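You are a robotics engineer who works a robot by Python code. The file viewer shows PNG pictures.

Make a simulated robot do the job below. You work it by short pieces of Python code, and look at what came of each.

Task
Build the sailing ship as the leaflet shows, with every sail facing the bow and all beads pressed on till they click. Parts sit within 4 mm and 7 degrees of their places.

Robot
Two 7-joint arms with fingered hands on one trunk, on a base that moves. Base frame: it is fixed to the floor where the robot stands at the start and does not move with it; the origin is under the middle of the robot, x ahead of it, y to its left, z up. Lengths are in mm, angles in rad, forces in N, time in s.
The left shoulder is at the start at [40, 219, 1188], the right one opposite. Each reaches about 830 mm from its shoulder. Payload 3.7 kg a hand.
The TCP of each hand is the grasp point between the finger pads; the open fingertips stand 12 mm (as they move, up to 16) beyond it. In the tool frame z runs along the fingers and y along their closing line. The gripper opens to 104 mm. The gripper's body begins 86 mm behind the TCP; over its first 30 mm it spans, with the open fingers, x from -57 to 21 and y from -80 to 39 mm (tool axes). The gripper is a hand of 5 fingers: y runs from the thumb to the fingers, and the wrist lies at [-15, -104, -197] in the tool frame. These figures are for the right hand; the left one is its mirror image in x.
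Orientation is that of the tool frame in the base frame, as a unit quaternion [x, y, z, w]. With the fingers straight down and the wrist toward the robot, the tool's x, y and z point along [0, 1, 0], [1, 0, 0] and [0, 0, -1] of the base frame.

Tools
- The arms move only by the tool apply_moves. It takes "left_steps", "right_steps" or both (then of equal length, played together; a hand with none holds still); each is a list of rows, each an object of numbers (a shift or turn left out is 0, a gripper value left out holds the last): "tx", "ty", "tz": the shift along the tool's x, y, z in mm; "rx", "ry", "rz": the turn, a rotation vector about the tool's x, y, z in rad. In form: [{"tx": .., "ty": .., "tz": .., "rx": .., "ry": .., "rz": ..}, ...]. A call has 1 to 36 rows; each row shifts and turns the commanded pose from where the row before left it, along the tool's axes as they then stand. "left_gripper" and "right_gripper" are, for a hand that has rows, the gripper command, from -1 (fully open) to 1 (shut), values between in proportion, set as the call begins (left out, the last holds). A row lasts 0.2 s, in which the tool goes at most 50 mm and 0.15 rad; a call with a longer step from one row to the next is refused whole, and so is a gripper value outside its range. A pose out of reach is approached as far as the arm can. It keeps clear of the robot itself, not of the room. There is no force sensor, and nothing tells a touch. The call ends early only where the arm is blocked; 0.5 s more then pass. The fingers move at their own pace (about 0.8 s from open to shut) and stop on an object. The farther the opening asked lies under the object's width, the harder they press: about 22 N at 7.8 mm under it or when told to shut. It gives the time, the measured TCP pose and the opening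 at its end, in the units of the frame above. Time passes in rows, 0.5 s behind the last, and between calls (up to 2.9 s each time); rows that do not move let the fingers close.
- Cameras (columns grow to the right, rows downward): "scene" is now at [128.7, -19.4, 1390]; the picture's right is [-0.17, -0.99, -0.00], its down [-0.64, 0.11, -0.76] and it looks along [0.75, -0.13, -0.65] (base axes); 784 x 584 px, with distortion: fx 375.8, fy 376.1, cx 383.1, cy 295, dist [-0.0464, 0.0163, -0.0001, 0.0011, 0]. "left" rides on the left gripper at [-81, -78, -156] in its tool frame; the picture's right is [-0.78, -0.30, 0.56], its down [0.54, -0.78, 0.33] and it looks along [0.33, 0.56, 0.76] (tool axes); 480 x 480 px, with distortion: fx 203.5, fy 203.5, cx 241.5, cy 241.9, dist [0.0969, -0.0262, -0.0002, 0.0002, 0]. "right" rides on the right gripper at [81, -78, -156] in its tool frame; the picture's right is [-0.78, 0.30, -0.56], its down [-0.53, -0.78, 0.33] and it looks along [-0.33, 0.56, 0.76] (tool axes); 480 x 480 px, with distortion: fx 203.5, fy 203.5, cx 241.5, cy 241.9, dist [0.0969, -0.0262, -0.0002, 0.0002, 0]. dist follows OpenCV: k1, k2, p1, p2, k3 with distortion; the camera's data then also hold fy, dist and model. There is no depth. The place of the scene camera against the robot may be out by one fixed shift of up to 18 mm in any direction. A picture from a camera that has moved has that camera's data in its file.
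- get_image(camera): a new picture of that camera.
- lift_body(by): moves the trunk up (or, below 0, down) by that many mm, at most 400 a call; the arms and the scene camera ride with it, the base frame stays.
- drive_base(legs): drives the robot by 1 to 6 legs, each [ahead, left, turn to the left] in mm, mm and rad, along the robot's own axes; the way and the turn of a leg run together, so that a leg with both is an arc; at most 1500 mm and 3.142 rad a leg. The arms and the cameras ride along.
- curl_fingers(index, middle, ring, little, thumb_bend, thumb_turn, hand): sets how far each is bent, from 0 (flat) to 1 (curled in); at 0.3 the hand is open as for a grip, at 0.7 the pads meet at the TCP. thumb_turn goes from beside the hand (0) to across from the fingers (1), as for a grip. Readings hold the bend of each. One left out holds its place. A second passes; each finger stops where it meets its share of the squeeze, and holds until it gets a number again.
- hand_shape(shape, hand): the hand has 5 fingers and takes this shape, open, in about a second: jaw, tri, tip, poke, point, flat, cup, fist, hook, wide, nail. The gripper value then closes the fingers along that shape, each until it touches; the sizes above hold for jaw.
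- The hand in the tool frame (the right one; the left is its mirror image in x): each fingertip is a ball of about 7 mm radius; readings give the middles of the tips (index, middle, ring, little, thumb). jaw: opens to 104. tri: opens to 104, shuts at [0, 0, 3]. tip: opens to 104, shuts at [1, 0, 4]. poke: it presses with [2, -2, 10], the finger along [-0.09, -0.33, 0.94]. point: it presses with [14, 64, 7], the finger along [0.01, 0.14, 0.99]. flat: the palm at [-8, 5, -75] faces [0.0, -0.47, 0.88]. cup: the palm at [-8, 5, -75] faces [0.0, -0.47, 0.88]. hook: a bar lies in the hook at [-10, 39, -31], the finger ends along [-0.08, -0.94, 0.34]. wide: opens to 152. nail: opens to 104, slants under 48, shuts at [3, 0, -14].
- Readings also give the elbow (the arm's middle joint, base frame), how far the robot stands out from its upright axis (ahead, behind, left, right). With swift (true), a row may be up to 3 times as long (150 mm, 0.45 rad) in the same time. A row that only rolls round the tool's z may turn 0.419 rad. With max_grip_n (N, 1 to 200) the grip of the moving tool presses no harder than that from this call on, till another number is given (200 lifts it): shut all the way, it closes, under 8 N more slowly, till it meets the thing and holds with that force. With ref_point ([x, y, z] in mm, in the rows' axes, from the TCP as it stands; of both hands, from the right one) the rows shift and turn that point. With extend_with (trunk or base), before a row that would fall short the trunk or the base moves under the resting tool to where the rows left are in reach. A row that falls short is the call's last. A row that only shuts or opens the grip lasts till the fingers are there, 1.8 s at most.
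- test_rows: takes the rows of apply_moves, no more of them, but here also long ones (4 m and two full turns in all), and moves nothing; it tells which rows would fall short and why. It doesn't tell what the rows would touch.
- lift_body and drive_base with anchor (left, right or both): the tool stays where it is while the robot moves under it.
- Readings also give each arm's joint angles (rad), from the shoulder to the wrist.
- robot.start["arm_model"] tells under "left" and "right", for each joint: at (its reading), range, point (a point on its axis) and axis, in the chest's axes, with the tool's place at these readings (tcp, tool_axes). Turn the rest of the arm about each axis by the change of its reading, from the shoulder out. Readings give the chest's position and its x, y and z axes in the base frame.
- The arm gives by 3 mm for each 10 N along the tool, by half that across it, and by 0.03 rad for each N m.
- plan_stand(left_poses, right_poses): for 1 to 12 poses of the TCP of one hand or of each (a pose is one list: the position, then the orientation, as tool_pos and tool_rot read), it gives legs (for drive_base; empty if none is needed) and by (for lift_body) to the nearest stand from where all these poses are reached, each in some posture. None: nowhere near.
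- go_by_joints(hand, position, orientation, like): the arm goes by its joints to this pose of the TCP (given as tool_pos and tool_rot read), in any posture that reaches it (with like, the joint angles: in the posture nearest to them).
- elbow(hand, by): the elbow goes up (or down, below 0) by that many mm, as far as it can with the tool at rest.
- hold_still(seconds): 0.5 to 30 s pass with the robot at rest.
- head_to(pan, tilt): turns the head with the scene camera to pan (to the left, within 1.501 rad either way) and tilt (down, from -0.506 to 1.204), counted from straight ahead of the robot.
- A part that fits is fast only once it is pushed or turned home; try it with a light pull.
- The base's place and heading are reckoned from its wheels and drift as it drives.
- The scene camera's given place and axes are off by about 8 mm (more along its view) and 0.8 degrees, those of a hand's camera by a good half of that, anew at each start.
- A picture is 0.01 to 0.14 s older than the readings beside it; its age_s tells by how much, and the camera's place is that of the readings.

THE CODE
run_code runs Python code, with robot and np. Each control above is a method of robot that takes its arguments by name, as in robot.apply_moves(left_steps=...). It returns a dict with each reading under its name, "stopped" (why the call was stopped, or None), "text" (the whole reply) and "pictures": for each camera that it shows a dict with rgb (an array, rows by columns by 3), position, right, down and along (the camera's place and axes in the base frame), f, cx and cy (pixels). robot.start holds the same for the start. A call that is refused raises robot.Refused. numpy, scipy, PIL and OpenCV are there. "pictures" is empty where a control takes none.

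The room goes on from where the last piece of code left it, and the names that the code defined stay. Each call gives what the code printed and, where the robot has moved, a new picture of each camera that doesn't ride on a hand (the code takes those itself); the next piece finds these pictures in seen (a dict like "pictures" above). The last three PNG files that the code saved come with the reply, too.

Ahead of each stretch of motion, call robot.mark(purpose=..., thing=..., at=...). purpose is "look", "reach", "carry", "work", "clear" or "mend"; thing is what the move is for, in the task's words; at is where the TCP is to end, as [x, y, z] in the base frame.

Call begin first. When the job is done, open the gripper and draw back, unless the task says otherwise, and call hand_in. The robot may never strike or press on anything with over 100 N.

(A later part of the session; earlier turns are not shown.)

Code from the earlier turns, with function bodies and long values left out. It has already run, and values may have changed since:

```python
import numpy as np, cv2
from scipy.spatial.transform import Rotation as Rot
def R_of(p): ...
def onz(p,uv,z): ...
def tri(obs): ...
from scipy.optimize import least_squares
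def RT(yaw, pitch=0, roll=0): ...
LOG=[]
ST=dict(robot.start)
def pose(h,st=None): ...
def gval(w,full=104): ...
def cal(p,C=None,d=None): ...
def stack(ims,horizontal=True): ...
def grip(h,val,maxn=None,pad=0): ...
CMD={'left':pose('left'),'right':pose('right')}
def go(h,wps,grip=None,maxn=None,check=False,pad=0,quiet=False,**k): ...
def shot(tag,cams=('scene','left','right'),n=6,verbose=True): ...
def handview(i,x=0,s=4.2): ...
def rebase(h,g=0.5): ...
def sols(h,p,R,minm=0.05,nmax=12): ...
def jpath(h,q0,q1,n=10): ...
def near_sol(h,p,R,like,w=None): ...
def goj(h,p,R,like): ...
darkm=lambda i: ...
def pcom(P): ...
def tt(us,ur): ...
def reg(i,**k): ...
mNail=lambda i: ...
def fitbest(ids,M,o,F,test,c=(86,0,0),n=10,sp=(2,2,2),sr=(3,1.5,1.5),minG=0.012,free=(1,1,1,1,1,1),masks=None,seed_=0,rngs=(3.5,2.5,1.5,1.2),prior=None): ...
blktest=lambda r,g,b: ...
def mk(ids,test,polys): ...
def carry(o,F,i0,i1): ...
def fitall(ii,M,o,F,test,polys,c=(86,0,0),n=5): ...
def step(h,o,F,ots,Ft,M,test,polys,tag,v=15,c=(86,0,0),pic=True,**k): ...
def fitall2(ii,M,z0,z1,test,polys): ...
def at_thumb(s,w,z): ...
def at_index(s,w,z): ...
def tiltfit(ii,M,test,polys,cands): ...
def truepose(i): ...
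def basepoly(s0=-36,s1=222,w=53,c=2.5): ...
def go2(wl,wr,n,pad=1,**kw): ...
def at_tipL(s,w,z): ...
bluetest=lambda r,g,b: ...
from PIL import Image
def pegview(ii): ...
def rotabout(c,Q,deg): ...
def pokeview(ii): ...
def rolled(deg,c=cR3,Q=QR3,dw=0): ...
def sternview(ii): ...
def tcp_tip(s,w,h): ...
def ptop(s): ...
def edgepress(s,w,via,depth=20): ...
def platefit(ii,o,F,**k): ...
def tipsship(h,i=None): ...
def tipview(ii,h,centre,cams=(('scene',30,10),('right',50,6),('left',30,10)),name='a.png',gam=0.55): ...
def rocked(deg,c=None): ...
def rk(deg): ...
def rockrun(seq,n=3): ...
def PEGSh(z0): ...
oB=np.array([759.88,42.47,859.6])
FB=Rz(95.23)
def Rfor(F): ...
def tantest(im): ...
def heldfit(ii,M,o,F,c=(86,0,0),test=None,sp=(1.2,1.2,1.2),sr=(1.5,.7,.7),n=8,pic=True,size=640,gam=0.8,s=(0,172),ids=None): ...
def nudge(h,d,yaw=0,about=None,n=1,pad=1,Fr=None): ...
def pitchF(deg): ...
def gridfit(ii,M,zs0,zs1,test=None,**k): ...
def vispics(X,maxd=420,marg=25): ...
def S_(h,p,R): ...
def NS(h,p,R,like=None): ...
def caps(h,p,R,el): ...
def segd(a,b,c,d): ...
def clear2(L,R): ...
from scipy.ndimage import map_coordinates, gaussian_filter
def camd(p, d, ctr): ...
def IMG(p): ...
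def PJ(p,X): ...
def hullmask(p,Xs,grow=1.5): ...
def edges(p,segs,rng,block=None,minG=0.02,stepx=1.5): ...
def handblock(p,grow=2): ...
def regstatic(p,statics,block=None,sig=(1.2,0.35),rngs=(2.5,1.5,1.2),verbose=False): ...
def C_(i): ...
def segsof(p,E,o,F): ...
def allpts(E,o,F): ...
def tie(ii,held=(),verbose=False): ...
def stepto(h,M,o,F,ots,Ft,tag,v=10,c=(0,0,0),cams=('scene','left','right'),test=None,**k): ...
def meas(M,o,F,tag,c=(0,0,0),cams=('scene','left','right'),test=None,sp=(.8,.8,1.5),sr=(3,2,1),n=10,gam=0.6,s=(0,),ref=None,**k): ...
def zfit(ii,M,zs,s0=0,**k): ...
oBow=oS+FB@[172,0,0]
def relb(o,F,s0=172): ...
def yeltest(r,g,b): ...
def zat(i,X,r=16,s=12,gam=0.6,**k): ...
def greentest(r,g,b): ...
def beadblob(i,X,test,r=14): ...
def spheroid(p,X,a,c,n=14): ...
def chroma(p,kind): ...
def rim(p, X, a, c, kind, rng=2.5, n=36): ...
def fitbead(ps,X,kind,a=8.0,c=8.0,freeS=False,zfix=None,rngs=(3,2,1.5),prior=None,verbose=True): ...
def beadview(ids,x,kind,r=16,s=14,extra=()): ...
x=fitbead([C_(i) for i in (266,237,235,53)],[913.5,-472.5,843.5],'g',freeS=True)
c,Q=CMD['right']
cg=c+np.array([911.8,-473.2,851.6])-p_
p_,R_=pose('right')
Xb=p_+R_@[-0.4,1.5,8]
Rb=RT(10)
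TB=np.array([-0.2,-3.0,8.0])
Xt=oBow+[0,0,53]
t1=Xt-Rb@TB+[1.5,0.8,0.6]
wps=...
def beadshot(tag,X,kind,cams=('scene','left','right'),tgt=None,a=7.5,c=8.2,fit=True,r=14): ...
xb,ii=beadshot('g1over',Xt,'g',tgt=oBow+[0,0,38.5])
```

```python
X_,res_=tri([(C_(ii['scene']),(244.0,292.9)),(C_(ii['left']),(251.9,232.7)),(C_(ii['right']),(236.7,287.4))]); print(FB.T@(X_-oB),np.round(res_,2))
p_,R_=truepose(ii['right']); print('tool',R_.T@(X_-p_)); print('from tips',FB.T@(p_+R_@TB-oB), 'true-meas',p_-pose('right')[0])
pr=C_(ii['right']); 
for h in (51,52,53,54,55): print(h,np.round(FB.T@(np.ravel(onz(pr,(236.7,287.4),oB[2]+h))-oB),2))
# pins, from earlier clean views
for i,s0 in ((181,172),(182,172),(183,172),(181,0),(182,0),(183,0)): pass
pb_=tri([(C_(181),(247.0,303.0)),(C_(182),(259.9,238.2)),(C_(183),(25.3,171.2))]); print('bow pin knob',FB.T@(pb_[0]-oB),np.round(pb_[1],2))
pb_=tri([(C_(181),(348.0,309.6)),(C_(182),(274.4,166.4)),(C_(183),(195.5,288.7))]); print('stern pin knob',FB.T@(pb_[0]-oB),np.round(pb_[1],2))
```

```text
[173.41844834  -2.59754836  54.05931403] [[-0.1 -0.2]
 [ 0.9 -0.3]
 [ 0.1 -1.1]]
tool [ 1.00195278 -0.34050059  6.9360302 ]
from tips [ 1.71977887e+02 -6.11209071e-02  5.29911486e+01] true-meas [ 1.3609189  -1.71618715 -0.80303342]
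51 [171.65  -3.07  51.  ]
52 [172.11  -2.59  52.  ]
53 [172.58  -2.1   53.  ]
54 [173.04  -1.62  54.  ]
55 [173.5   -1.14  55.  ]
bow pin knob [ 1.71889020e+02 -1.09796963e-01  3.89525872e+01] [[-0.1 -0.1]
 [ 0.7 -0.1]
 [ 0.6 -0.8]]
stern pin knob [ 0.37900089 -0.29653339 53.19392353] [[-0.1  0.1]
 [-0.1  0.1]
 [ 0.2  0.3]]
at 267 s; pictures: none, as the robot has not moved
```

```python
def ring(p,X,a,c=None): S=spheroid(p,X,a,a if c is None else c,36); return list(np.vstack([S,S[:1]]))
def handover(ii,h,Xb,d=(0,0,0),ext=2.5,r=22,s=13,gam=0.5,rb=(7.5,8.5),which=(0,1,4)):
    p_,R_=truepose(ii[h]); T=np.array(ST[h+'_fingertips']); out=[]
    for i in ii.values():
        p=C_(i); L=[ring(p,p_+R_@(T[k]+[0,0,ext])+FB@np.array(d,float),7.3) for k in which]+[ring(p,Xb,*rb)]
        out.append(zat(i,Xb,r=r,s=s,gam=gam,lines=L))
    return stack(out)
stack([handover(ii,'right',oB+FB@[172,-0.06,53]),handover(ii,'right',oB+FB@[172.8,-2.2,53.3],d=(0.8,-2.1,0.3))],horizontal=False).save('a.png')
```

```text
at 267 s; pictures: a.png
```

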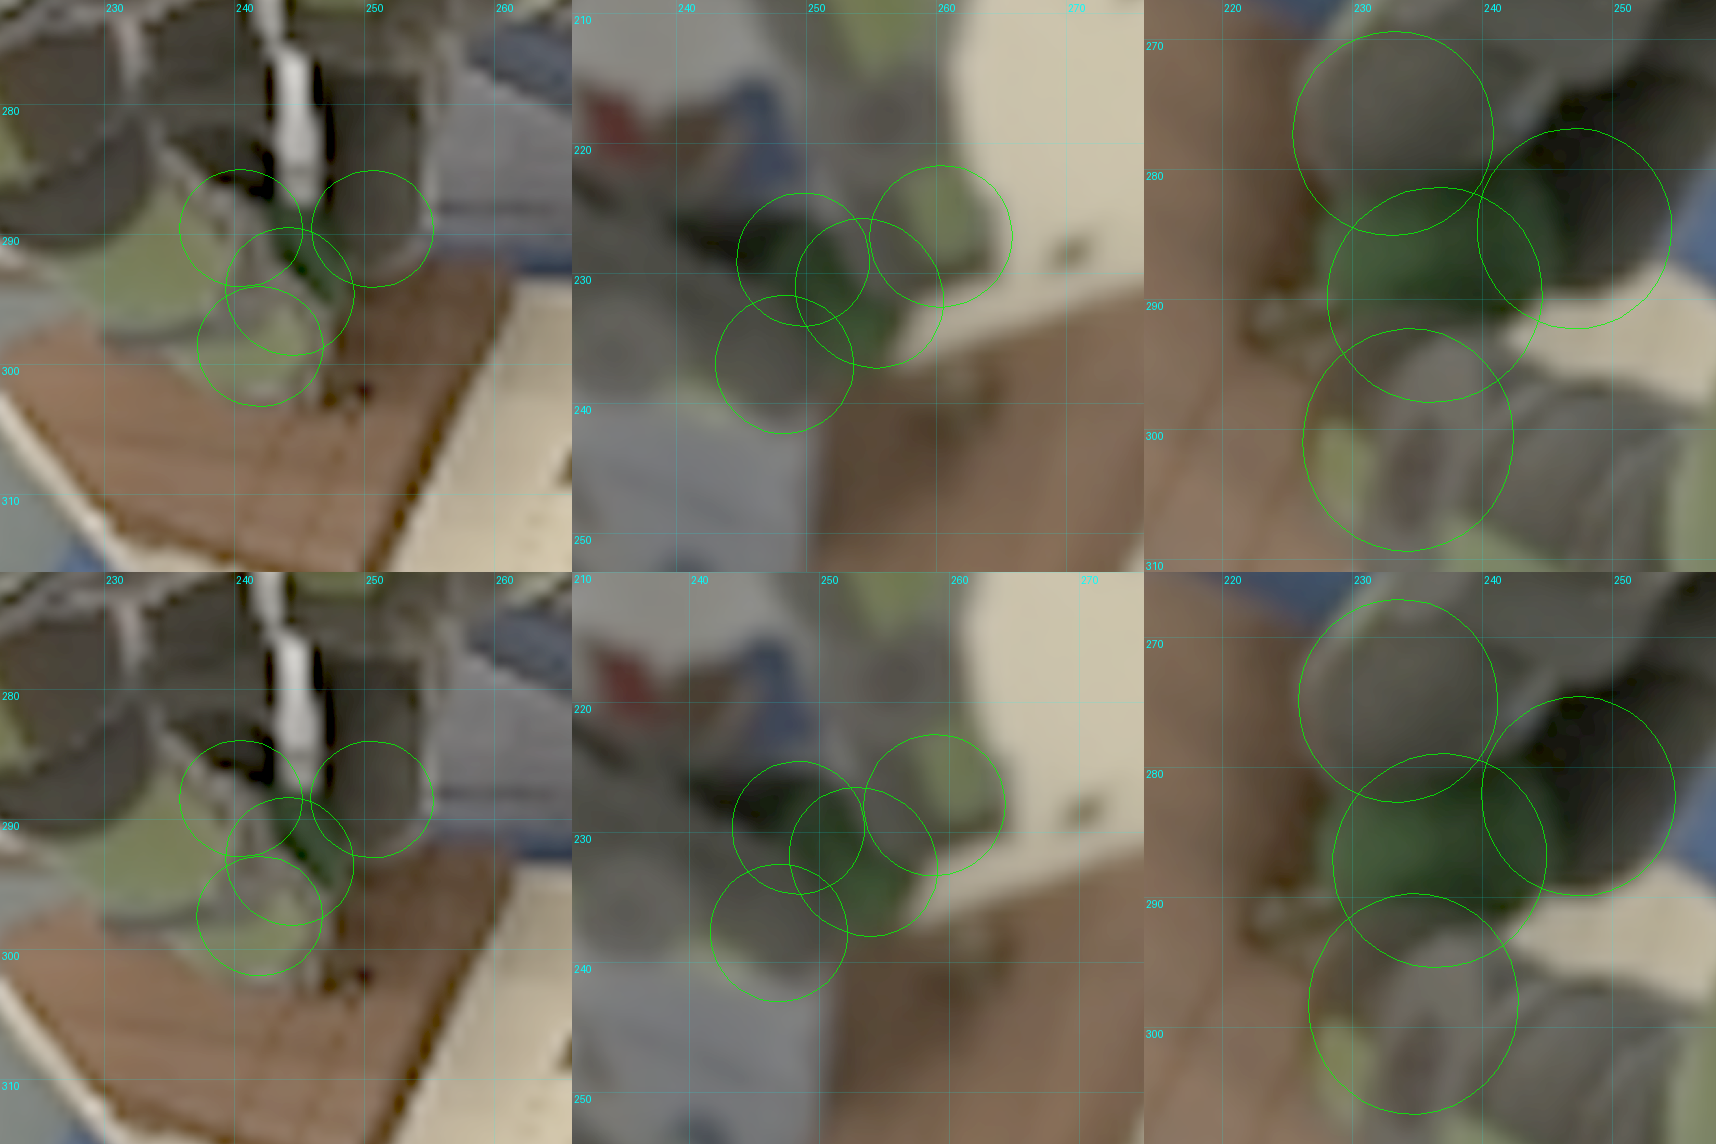

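```python
Xb=oB+FB@[172.8,-2.2,53.3]; p_,R_=truepose(ii['right']); TBc=R_.T@(Xb-p_); print(TBc); DTIP=R_.T@FB@[0.8,-2.1,0.3]
def handover(ii,h,Xb,ext=2.5,r=22,s=13,gam=0.5,rb=(7.5,9.0),which=(0,1,4),pts=None):
    p_,R_=truepose(ii[h]); T=np.array(ST[h+'_fingertips']); out=[]
    for i in ii.values():
        p=C_(i); L=[ring(p,p_+R_@(T[k]+DTIP+[0,0,ext]),7.3) for k in which]+[ring(p,Xb,*rb)]
        out.append(zat(i,Xb,r=r,s=s,gam=gam,lines=L,pts=pts))
    return stack(out)
def beadnow(tag,TBc,tgt):
    p_,R_=pose('right'); X=p_+R_@TBc
    ii=shot(tag,verbose=False); tie(ii,[X+np.array([[i,j,k] for i in (-25,25) for j in (-25,25) for k in (-12,60)])])
    p_,R_=truepose(ii['right']); X=p_+R_@TBc; print('bead - target',np.round(FB.T@(X-tgt),2),'h %.1f'%(X[2]-oB[2]),'tips',[ST['right_fingertips'][k] for k in (0,1,4)])
    stack([handover(ii,'right',X),stack([zat(i,X,r=22,s=13,gam=0.5) for i in ii.values()])],horizontal=False).save('a.png'); return X,ii
c,Q=CMD['right']; c1=c+FB@[-0.9,2.1,0]
go('right',[(c1+[0,0,-1],Q),(c1+[0,0,-8.5],Q)],n=4,blend=1,pad=1)
Xb,ii=beadnow('g1in',TBc,oBow+[0,0,40.5])
```

```text
[ 0.42310736 -0.79437836  7.69498593]
right t 268.1 at [744.6 214.9 913.6] yaw 10.1 meas-cmd [-2.   0.7  0.9] deg [-0.06 -0.25  0.14] w 5.0 q [ 1.58  0.01 -1.85  1.31  1.   -1.43  1.82]
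bead - target [-0.21 -1.06  5.13] h 45.6 tips [[8.1, 5.4, 3.7], [-8.5, 6.2, 3.5], [-0.5, -14.2, 2.8]]
at 268 s; pictures: scene, a.png
```

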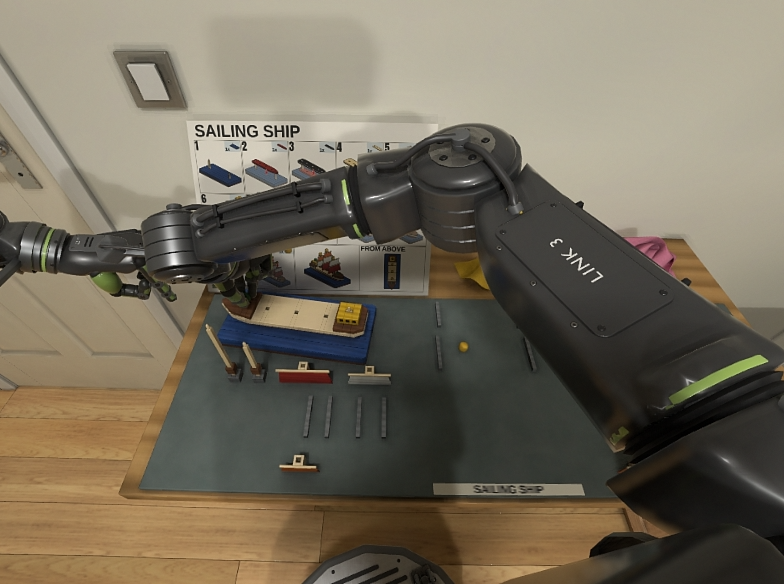

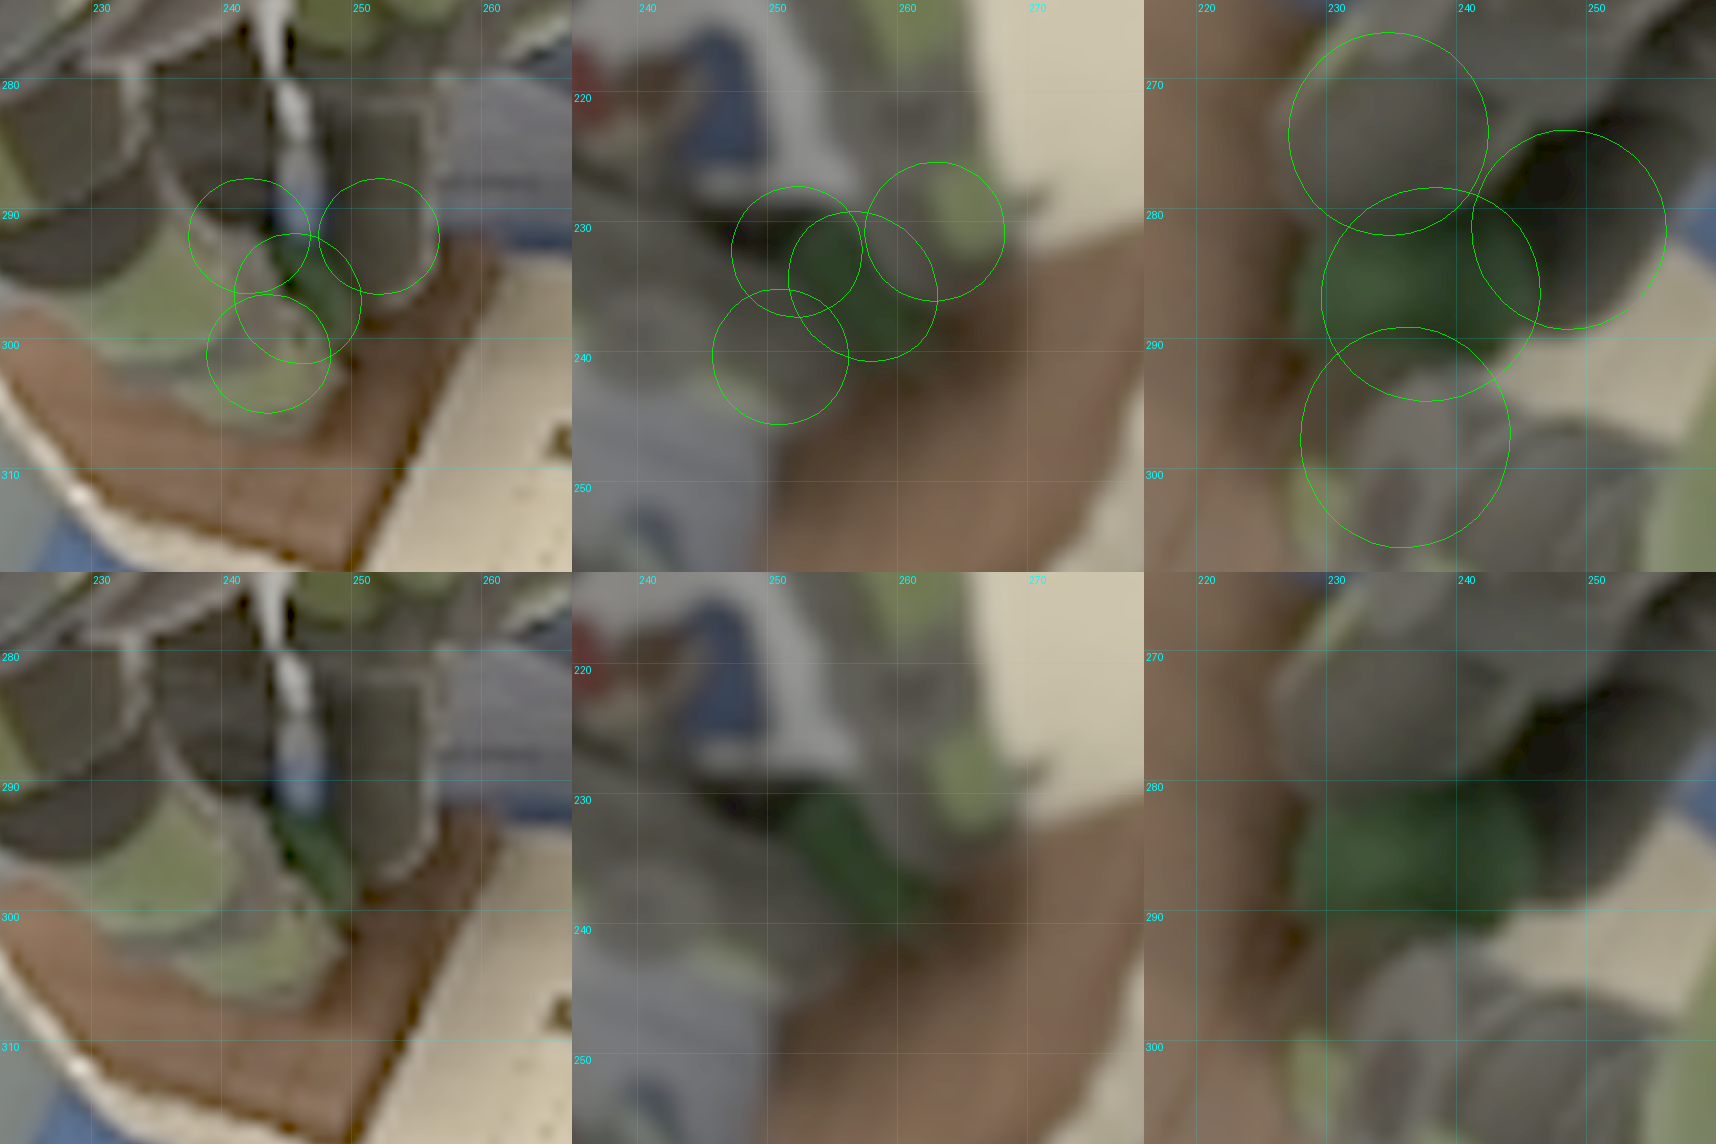

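```python
pc=C_(ii['right']); 
pr0=C_(ii['right']-3); XC=R_of(pr0)@(oB+FB@[172.8,-2.2,53.3]-pr0['position']); print(XC)
def beadnow(tag,XC,tgt):
    p_,R_=pose('right'); X=p_+R_@TBc
    ii=shot(tag,verbose=False); tie(ii,[X+np.array([[i,j,k] for i in (-25,25) for j in (-25,25) for k in (-12,60)])])
    pc=C_(ii['right']); X=pc['position']+R_of(pc).T@XC; print('bead - target',np.round(FB.T@(X-tgt),2),'h %.1f'%(X[2]-oB[2]),'tips',[ST['right_fingertips'][k] for k in (0,1,4)])
    stack([stack([zat(i,X,r=18,s=16,gam=0.5,lines=[ring(C_(i),X,7.5,9)]) for i in ii.values()]),stack([zat(i,X,r=18,s=16,gam=0.5) for i in ii.values()])],horizontal=False).save('a.png'); return X,ii
X=pc['position']+R_of(pc).T@XC; print(FB.T@(X-oBow))
c,Q=CMD['right']
robot.mark(purpose='work',thing='green bead: press it on till it clicks',at=[float(x) for x in c+[0,0,-5]])
go('right',[(c+[0,0,-10],Q)],grip=1.0,maxn=15,n=5,blend=1,pad=1)
Xb,ii=beadnow('g1press',XC,oBow+[0,0,40.5])
```

```text
[ -4.5218585   42.84287971 193.63665088]
[ 0.32004766 -0.29758944 44.61965992]
right t 269.8 at [743.8 212.7 905.4] yaw 10.0 meas-cmd [-2.8 -1.5  2.7] deg [ 0.03 -0.32 -0.02] w 0.2 q [ 1.57  0.01 -1.85  1.3   0.98 -1.42  1.83]
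bead - target [-2.26 -0.08 -3.94] h 36.6 tips [[8.1, 5.3, 4.9], [-9.2, -3.6, 0.5], [-4.2, -7.9, 0.9]]
at 270 s; pictures: scene, a.png
```

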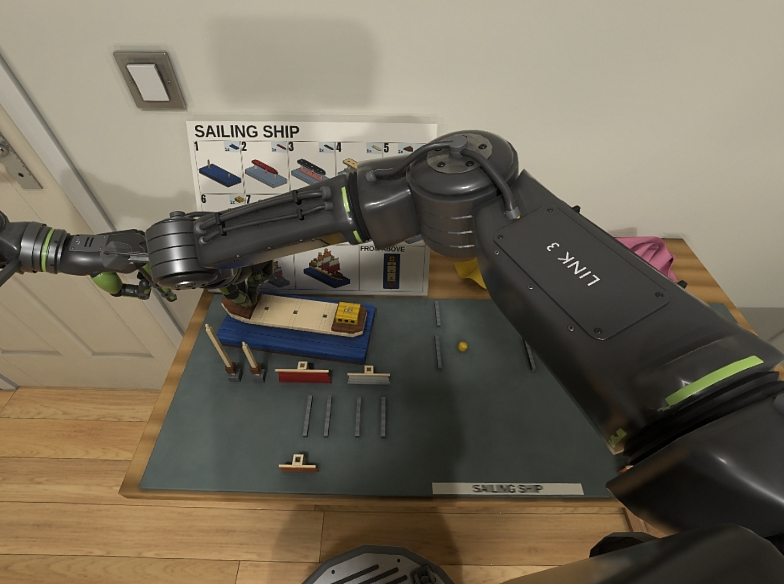

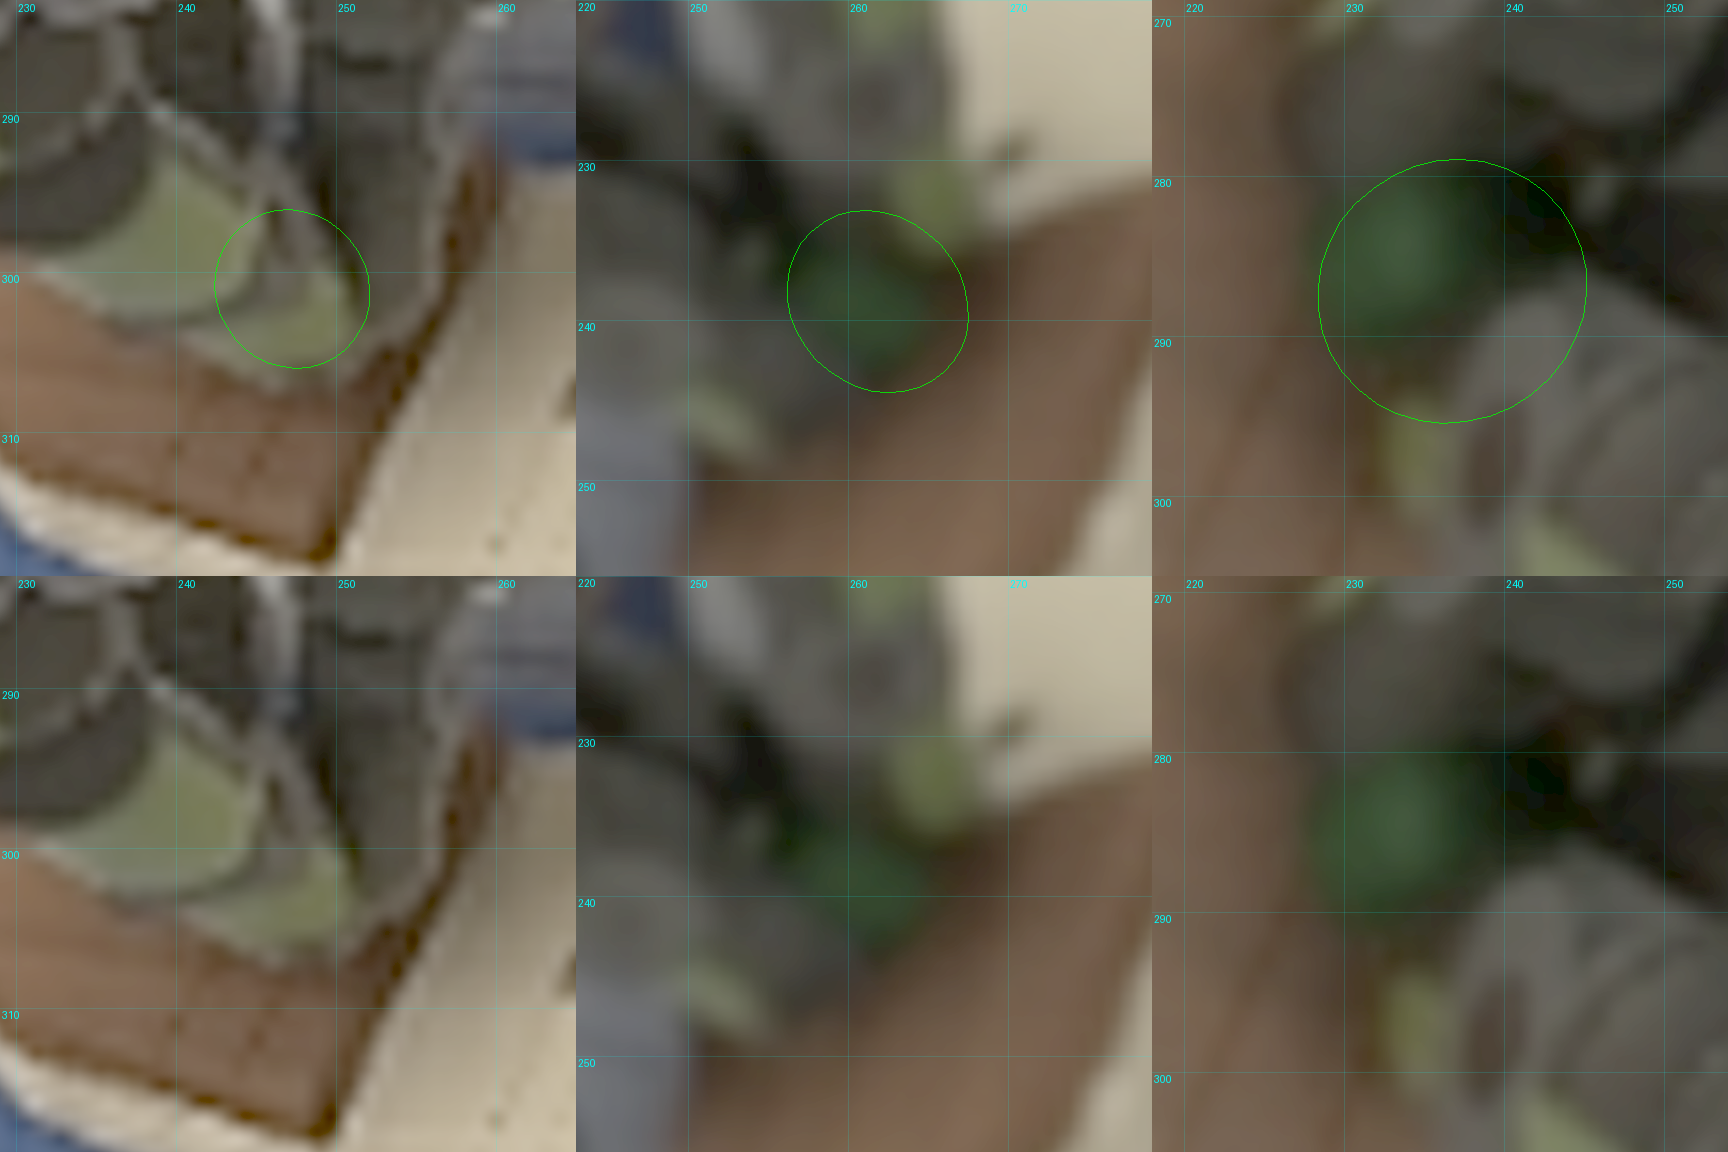

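```python
c,Q=CMD['right']
go('right',[(c+[0,0,3],Q)],grip=gval(30),maxn=8,n=1,pad=2,blend=1)
go('right',[(c+[0,0,26],Q)],v=14,blend=1)
xb,ii=beadshot('g1free',oBow+[0,0,41],'g',tgt=oBow+[0,0,32],c=9.0,r=16); print(ST['right_fingertips'])
```

```text
right t 270.9 at [744.9 212.9 905. ] yaw 10.1 meas-cmd [-1.7 -1.3 -0.7] deg [0.   0.   0.14] w 32.1 q [ 1.57  0.02 -1.85  1.31  0.99 -1.42  1.83]
right t 272.1 at [743.9 213.8 929.1] yaw 10.1 meas-cmd [-2.7 -0.4  0.4] deg [ 0.01 -0.16  0.14] w 29.9 q [ 1.6   0.03 -1.82  1.33  1.01 -1.46  1.8 ]
bead [746.18 214.08 897.14   7.5    9.  ] n [29, 36, 36] med 0.42
ship [172.14  -2.    37.54]
[[8.6, 22.1, 3.9], [-8.9, 22.2, 4.1], [-25.7, -7.2, -56.3], [-36.1, -7.9, -62.0], [0.0, -22.5, 3.8]]
at 272 s; pictures: scene, a.png
```

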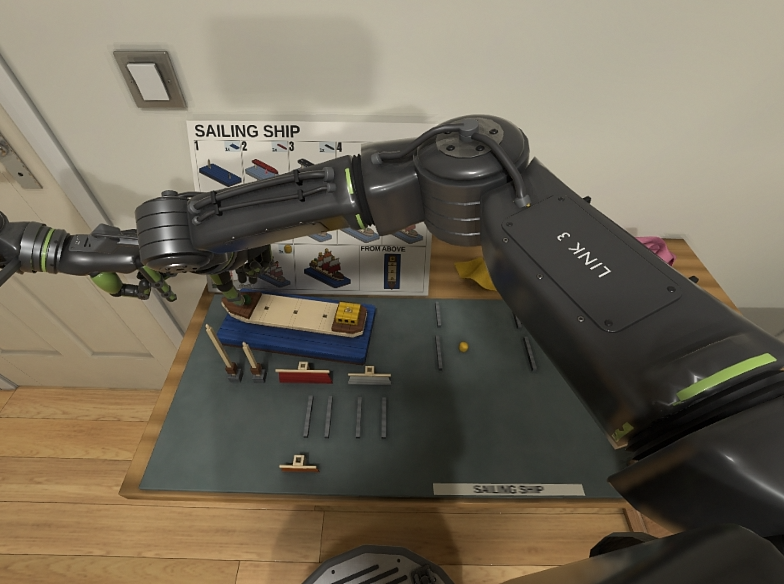

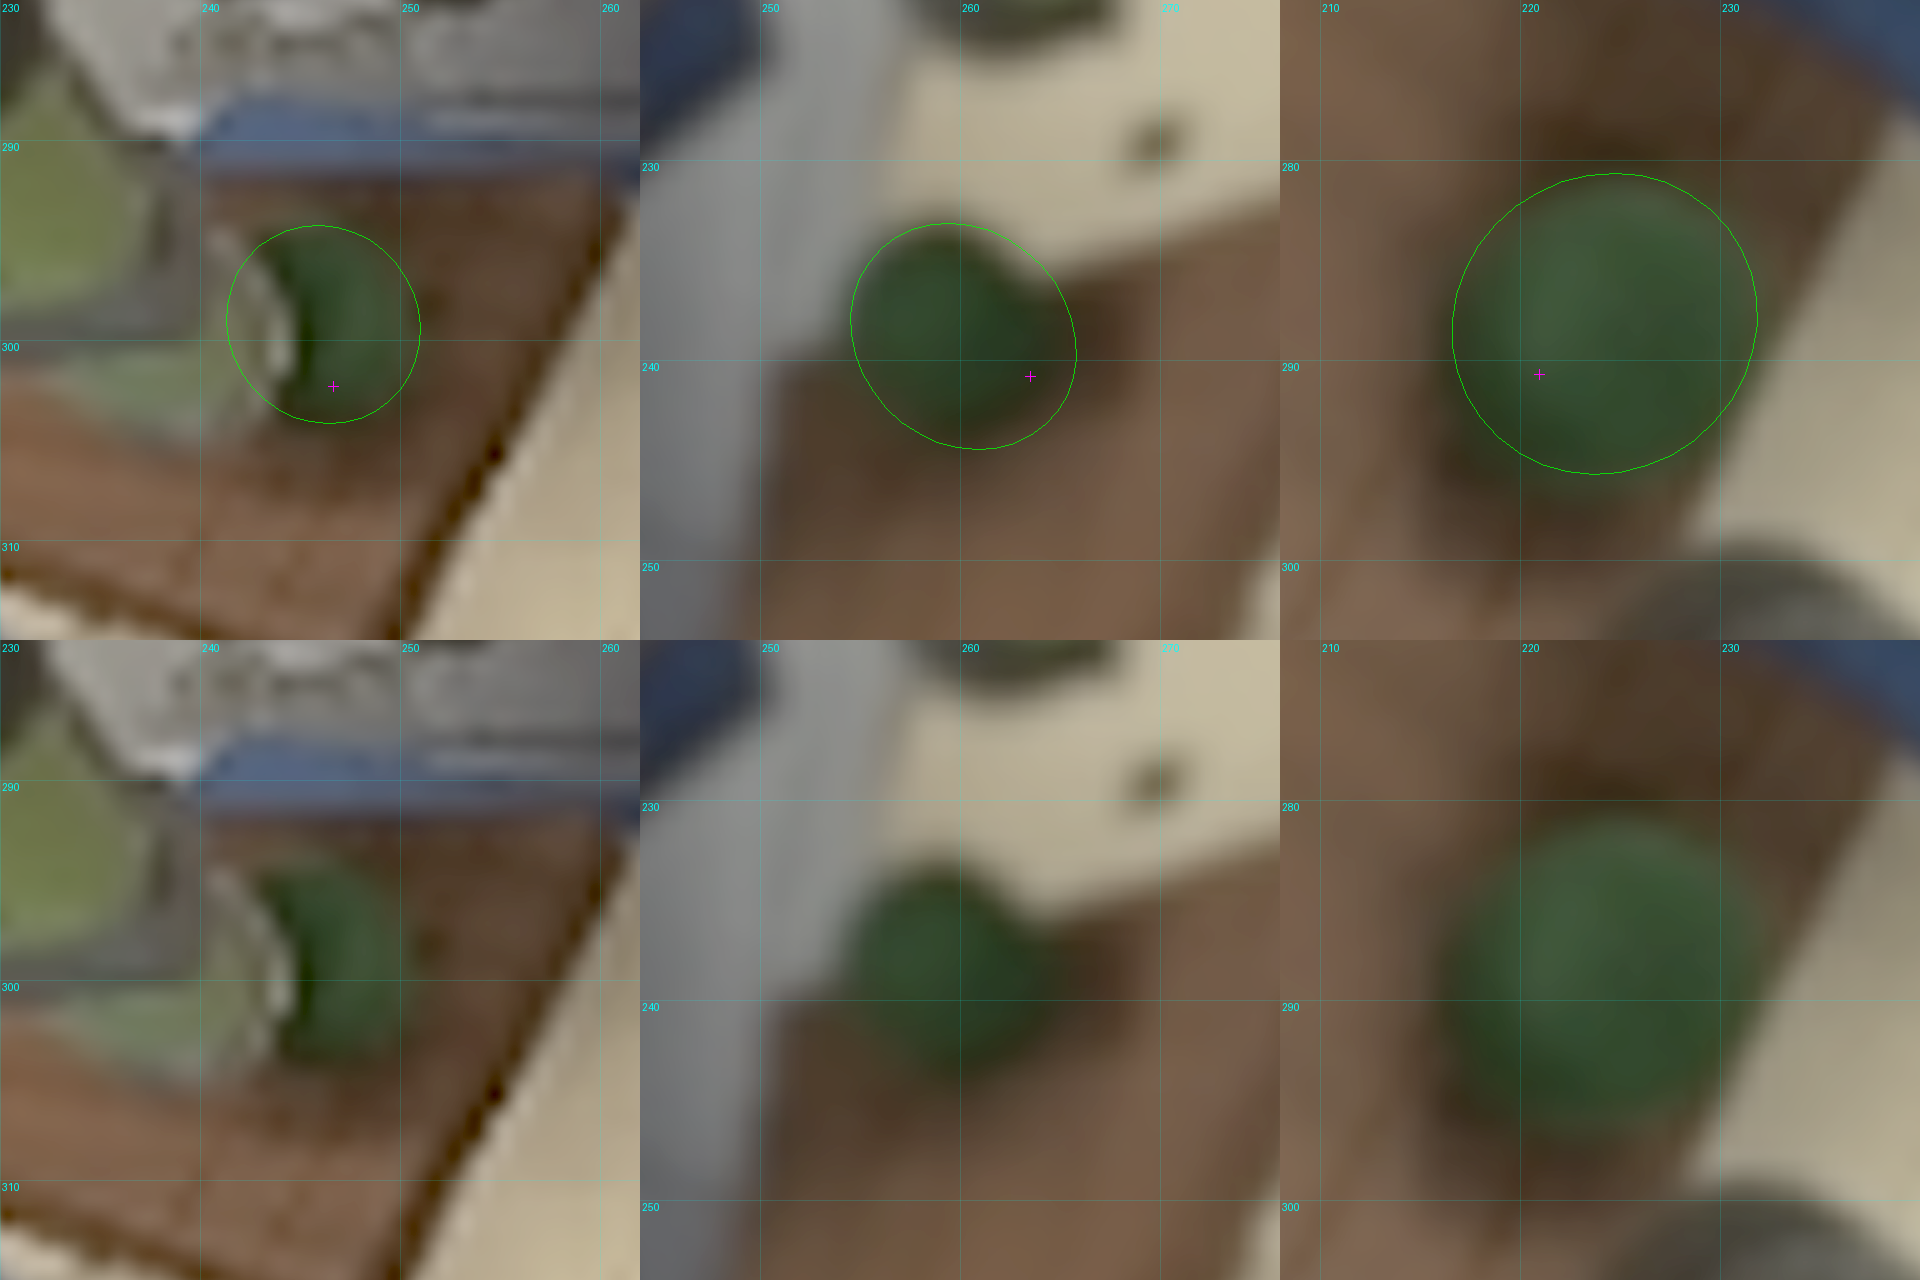

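```python
def handtrue(i):
    # hand pose from the picture's own (tied) camera pose and the fixed mount
    pc=C_(i); Rc=R_of(pc).T; return pc['position']+Rc@MNT[0],Rc@MNT[1]
acc=[]
for i in range(len(LOG)):
    if LOG[i]['cam']=='right' and i>180:
        a=cal(LOG[i],d=np.zeros(6)); p_,R_=pose('right',LOG[i]['st']); acc.append(np.r_[R_of(a)@(p_-a['position']),Rot.from_matrix(R_of(a)@R_).as_rotvec()])
acc=np.array(acc); print(np.round(acc.mean(0),3),np.round(acc.std(0),3))
MNT=(acc.mean(0)[:3],Rot.from_rotvec(acc.mean(0)[3:]).as_matrix())
i0=[i for i in range(len(LOG)) if LOG[i].get('tag')=='g1over' and LOG[i]['cam']=='right'][0]
p_,R_=handtrue(i0); TBc=R_.T@(oB+FB@[172.8,-2.2,53.3]-p_); print('bead in hand',TBc); DTIP=TBc-[-0.2,-3.0,8.0]; DTIP[2]=0; print(DTIP)
p_,R_=handtrue(ii['right']); Xbead=oBow+[0,0,39.3]
want=Xbead-R_@(np.array([-0.2,2.0,3.8+2.5+10.5])+DTIP); d=want-p_; print(np.round(d,1))
c,Q=CMD['right']; cc=c+d
robot.mark(purpose='work',thing='green bead: press it on till it clicks',at=[float(x) for x in cc])
go('right',[(cc+[0,0,6],Q)],grip=1.0,maxn=22,n=3,blend=1,quiet=True)
go('right',[(cc+[0,0,-8.5],Q)],n=5,blend=1,pad=1); print(ST['right_fingertips'])
xb,ii=beadshot('g1top',Xbead,'g',tgt=oBow+[0,0,32],c=7.5,r=16,fit=False)
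```

```text
[  1.404  39.287 188.568   0.662  -0.671  -2.516] [8.240e-01 1.057e+00 6.840e-01 2.000e-03 2.000e-03 1.000e-03]
bead in hand [ 1.09830809 -1.72185263  8.32354198]
[1.29830809 1.27814737 0.        ]
[ -4.9   0.8 -13.1]
right t 274.9 at [736.6 216.2 913.9] yaw 10.1 meas-cmd [-5.1  1.2  6.8] deg [ 0.28 -0.38  0.14] w 0.1 q [ 1.58  0.01 -1.85  1.31  0.99 -1.43  1.83]
[[10.3, 0.8, 4.1], [-9.4, -3.6, 1.1], [-25.3, -5.6, -60.8], [-35.5, -7.1, -67.3], [0.6, -1.2, 1.6]]
ship [172.    0.   39.3]
at 275 s; pictures: scene, a.png
```

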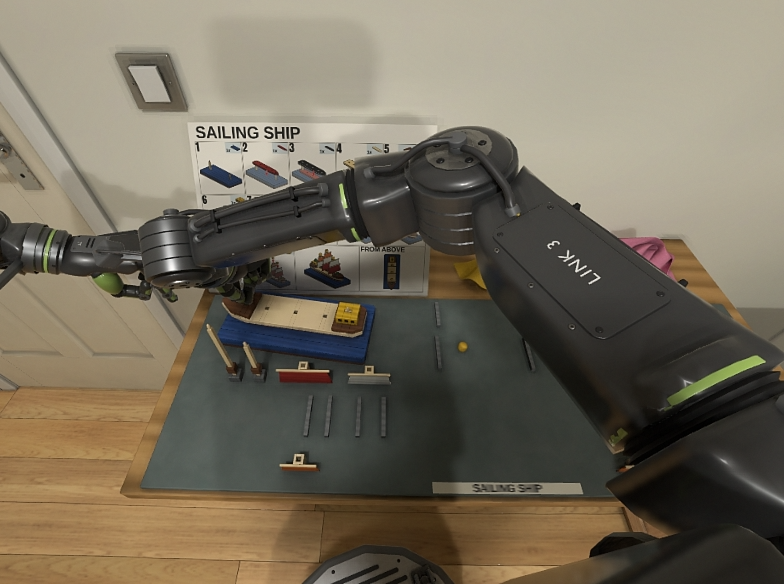

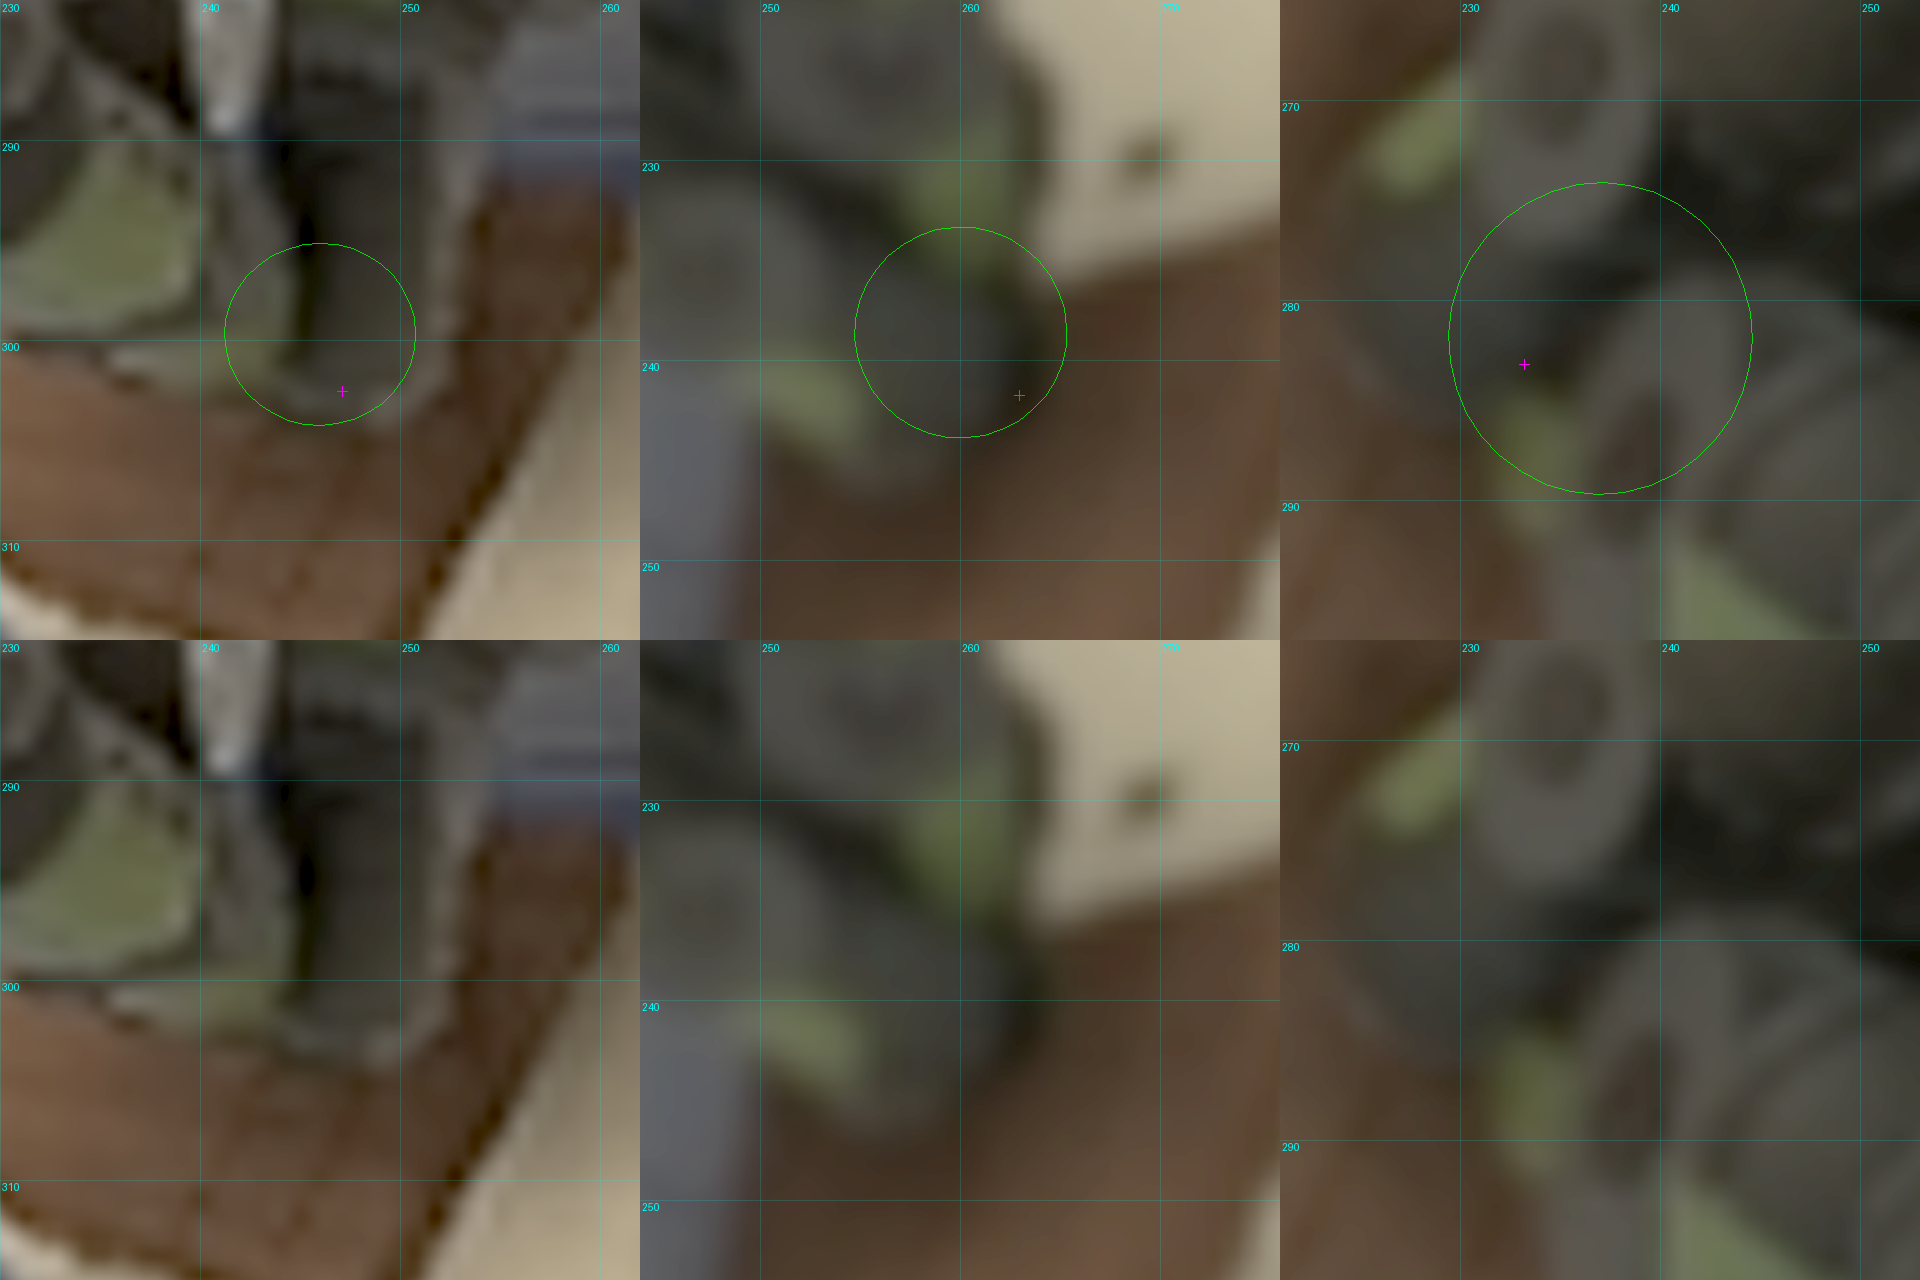

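```python
import inspect
Xg=oBow+np.array([0,0,39.3])
ii=shot('press_state',verbose=False); tie(ii,[Xg+np.array([[i,j,k] for i in (-25,25) for j in (-25,25) for k in (-12,60)])])
print(ii, tipsship('right',ii['right']), ST['right_fingertips'])
stack([stack([zat(i,Xg,r=24,s=12,gam=0.5,lines=[ring(C_(i),Xg,7.5,8)]) for i in ii.values()]),stack([zat(i,Xg,r=24,s=12,gam=0.5) for i in ii.values()])],horizontal=False).save('a.png')
Image.fromarray(np.asarray(C_(ii['scene'])['rgb']).astype('uint8')).resize((1568,1168)).save('b.png')
print([k for k in ST.keys()])
```

```text
{'scene': 284, 'left': 285, 'right': 286} [[181.4   6.7  48.6]
 [161.3   9.3  51.7]
 [145.5   9.9 113.6]
 [135.2  10.5 120.2]
 [171.5   7.8  51.2]] [[10.3, 0.8, 4.1], [-9.4, -3.6, 1.1], [-25.3, -5.6, -60.8], [-35.5, -7.1, -67.3], [0.6, -1.2, 1.6]]
['stopped', 'text', 'time', 'left_tool_pos', 'left_tool_rot', 'left_width', 'left_shape', 'left_bend', 'left_fingertips', 'left_joint angles', 'left_elbow', 'right_tool_pos', 'right_tool_rot', 'right_width', 'right_shape', 'right_bend', 'right_fingertips', 'right_joint angles', 'right_elbow', 'trunk travel left (down, up)', 'robot x, y, heading', 'stands out', 'chest position', 'chest axes', 'head pan, tilt', 'pictures', 'arm_model', "left joints allow a turn about the tool's z of", "right joints allow a turn about the tool's z of"]
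at 275 s; pictures: a.png, b.png
```

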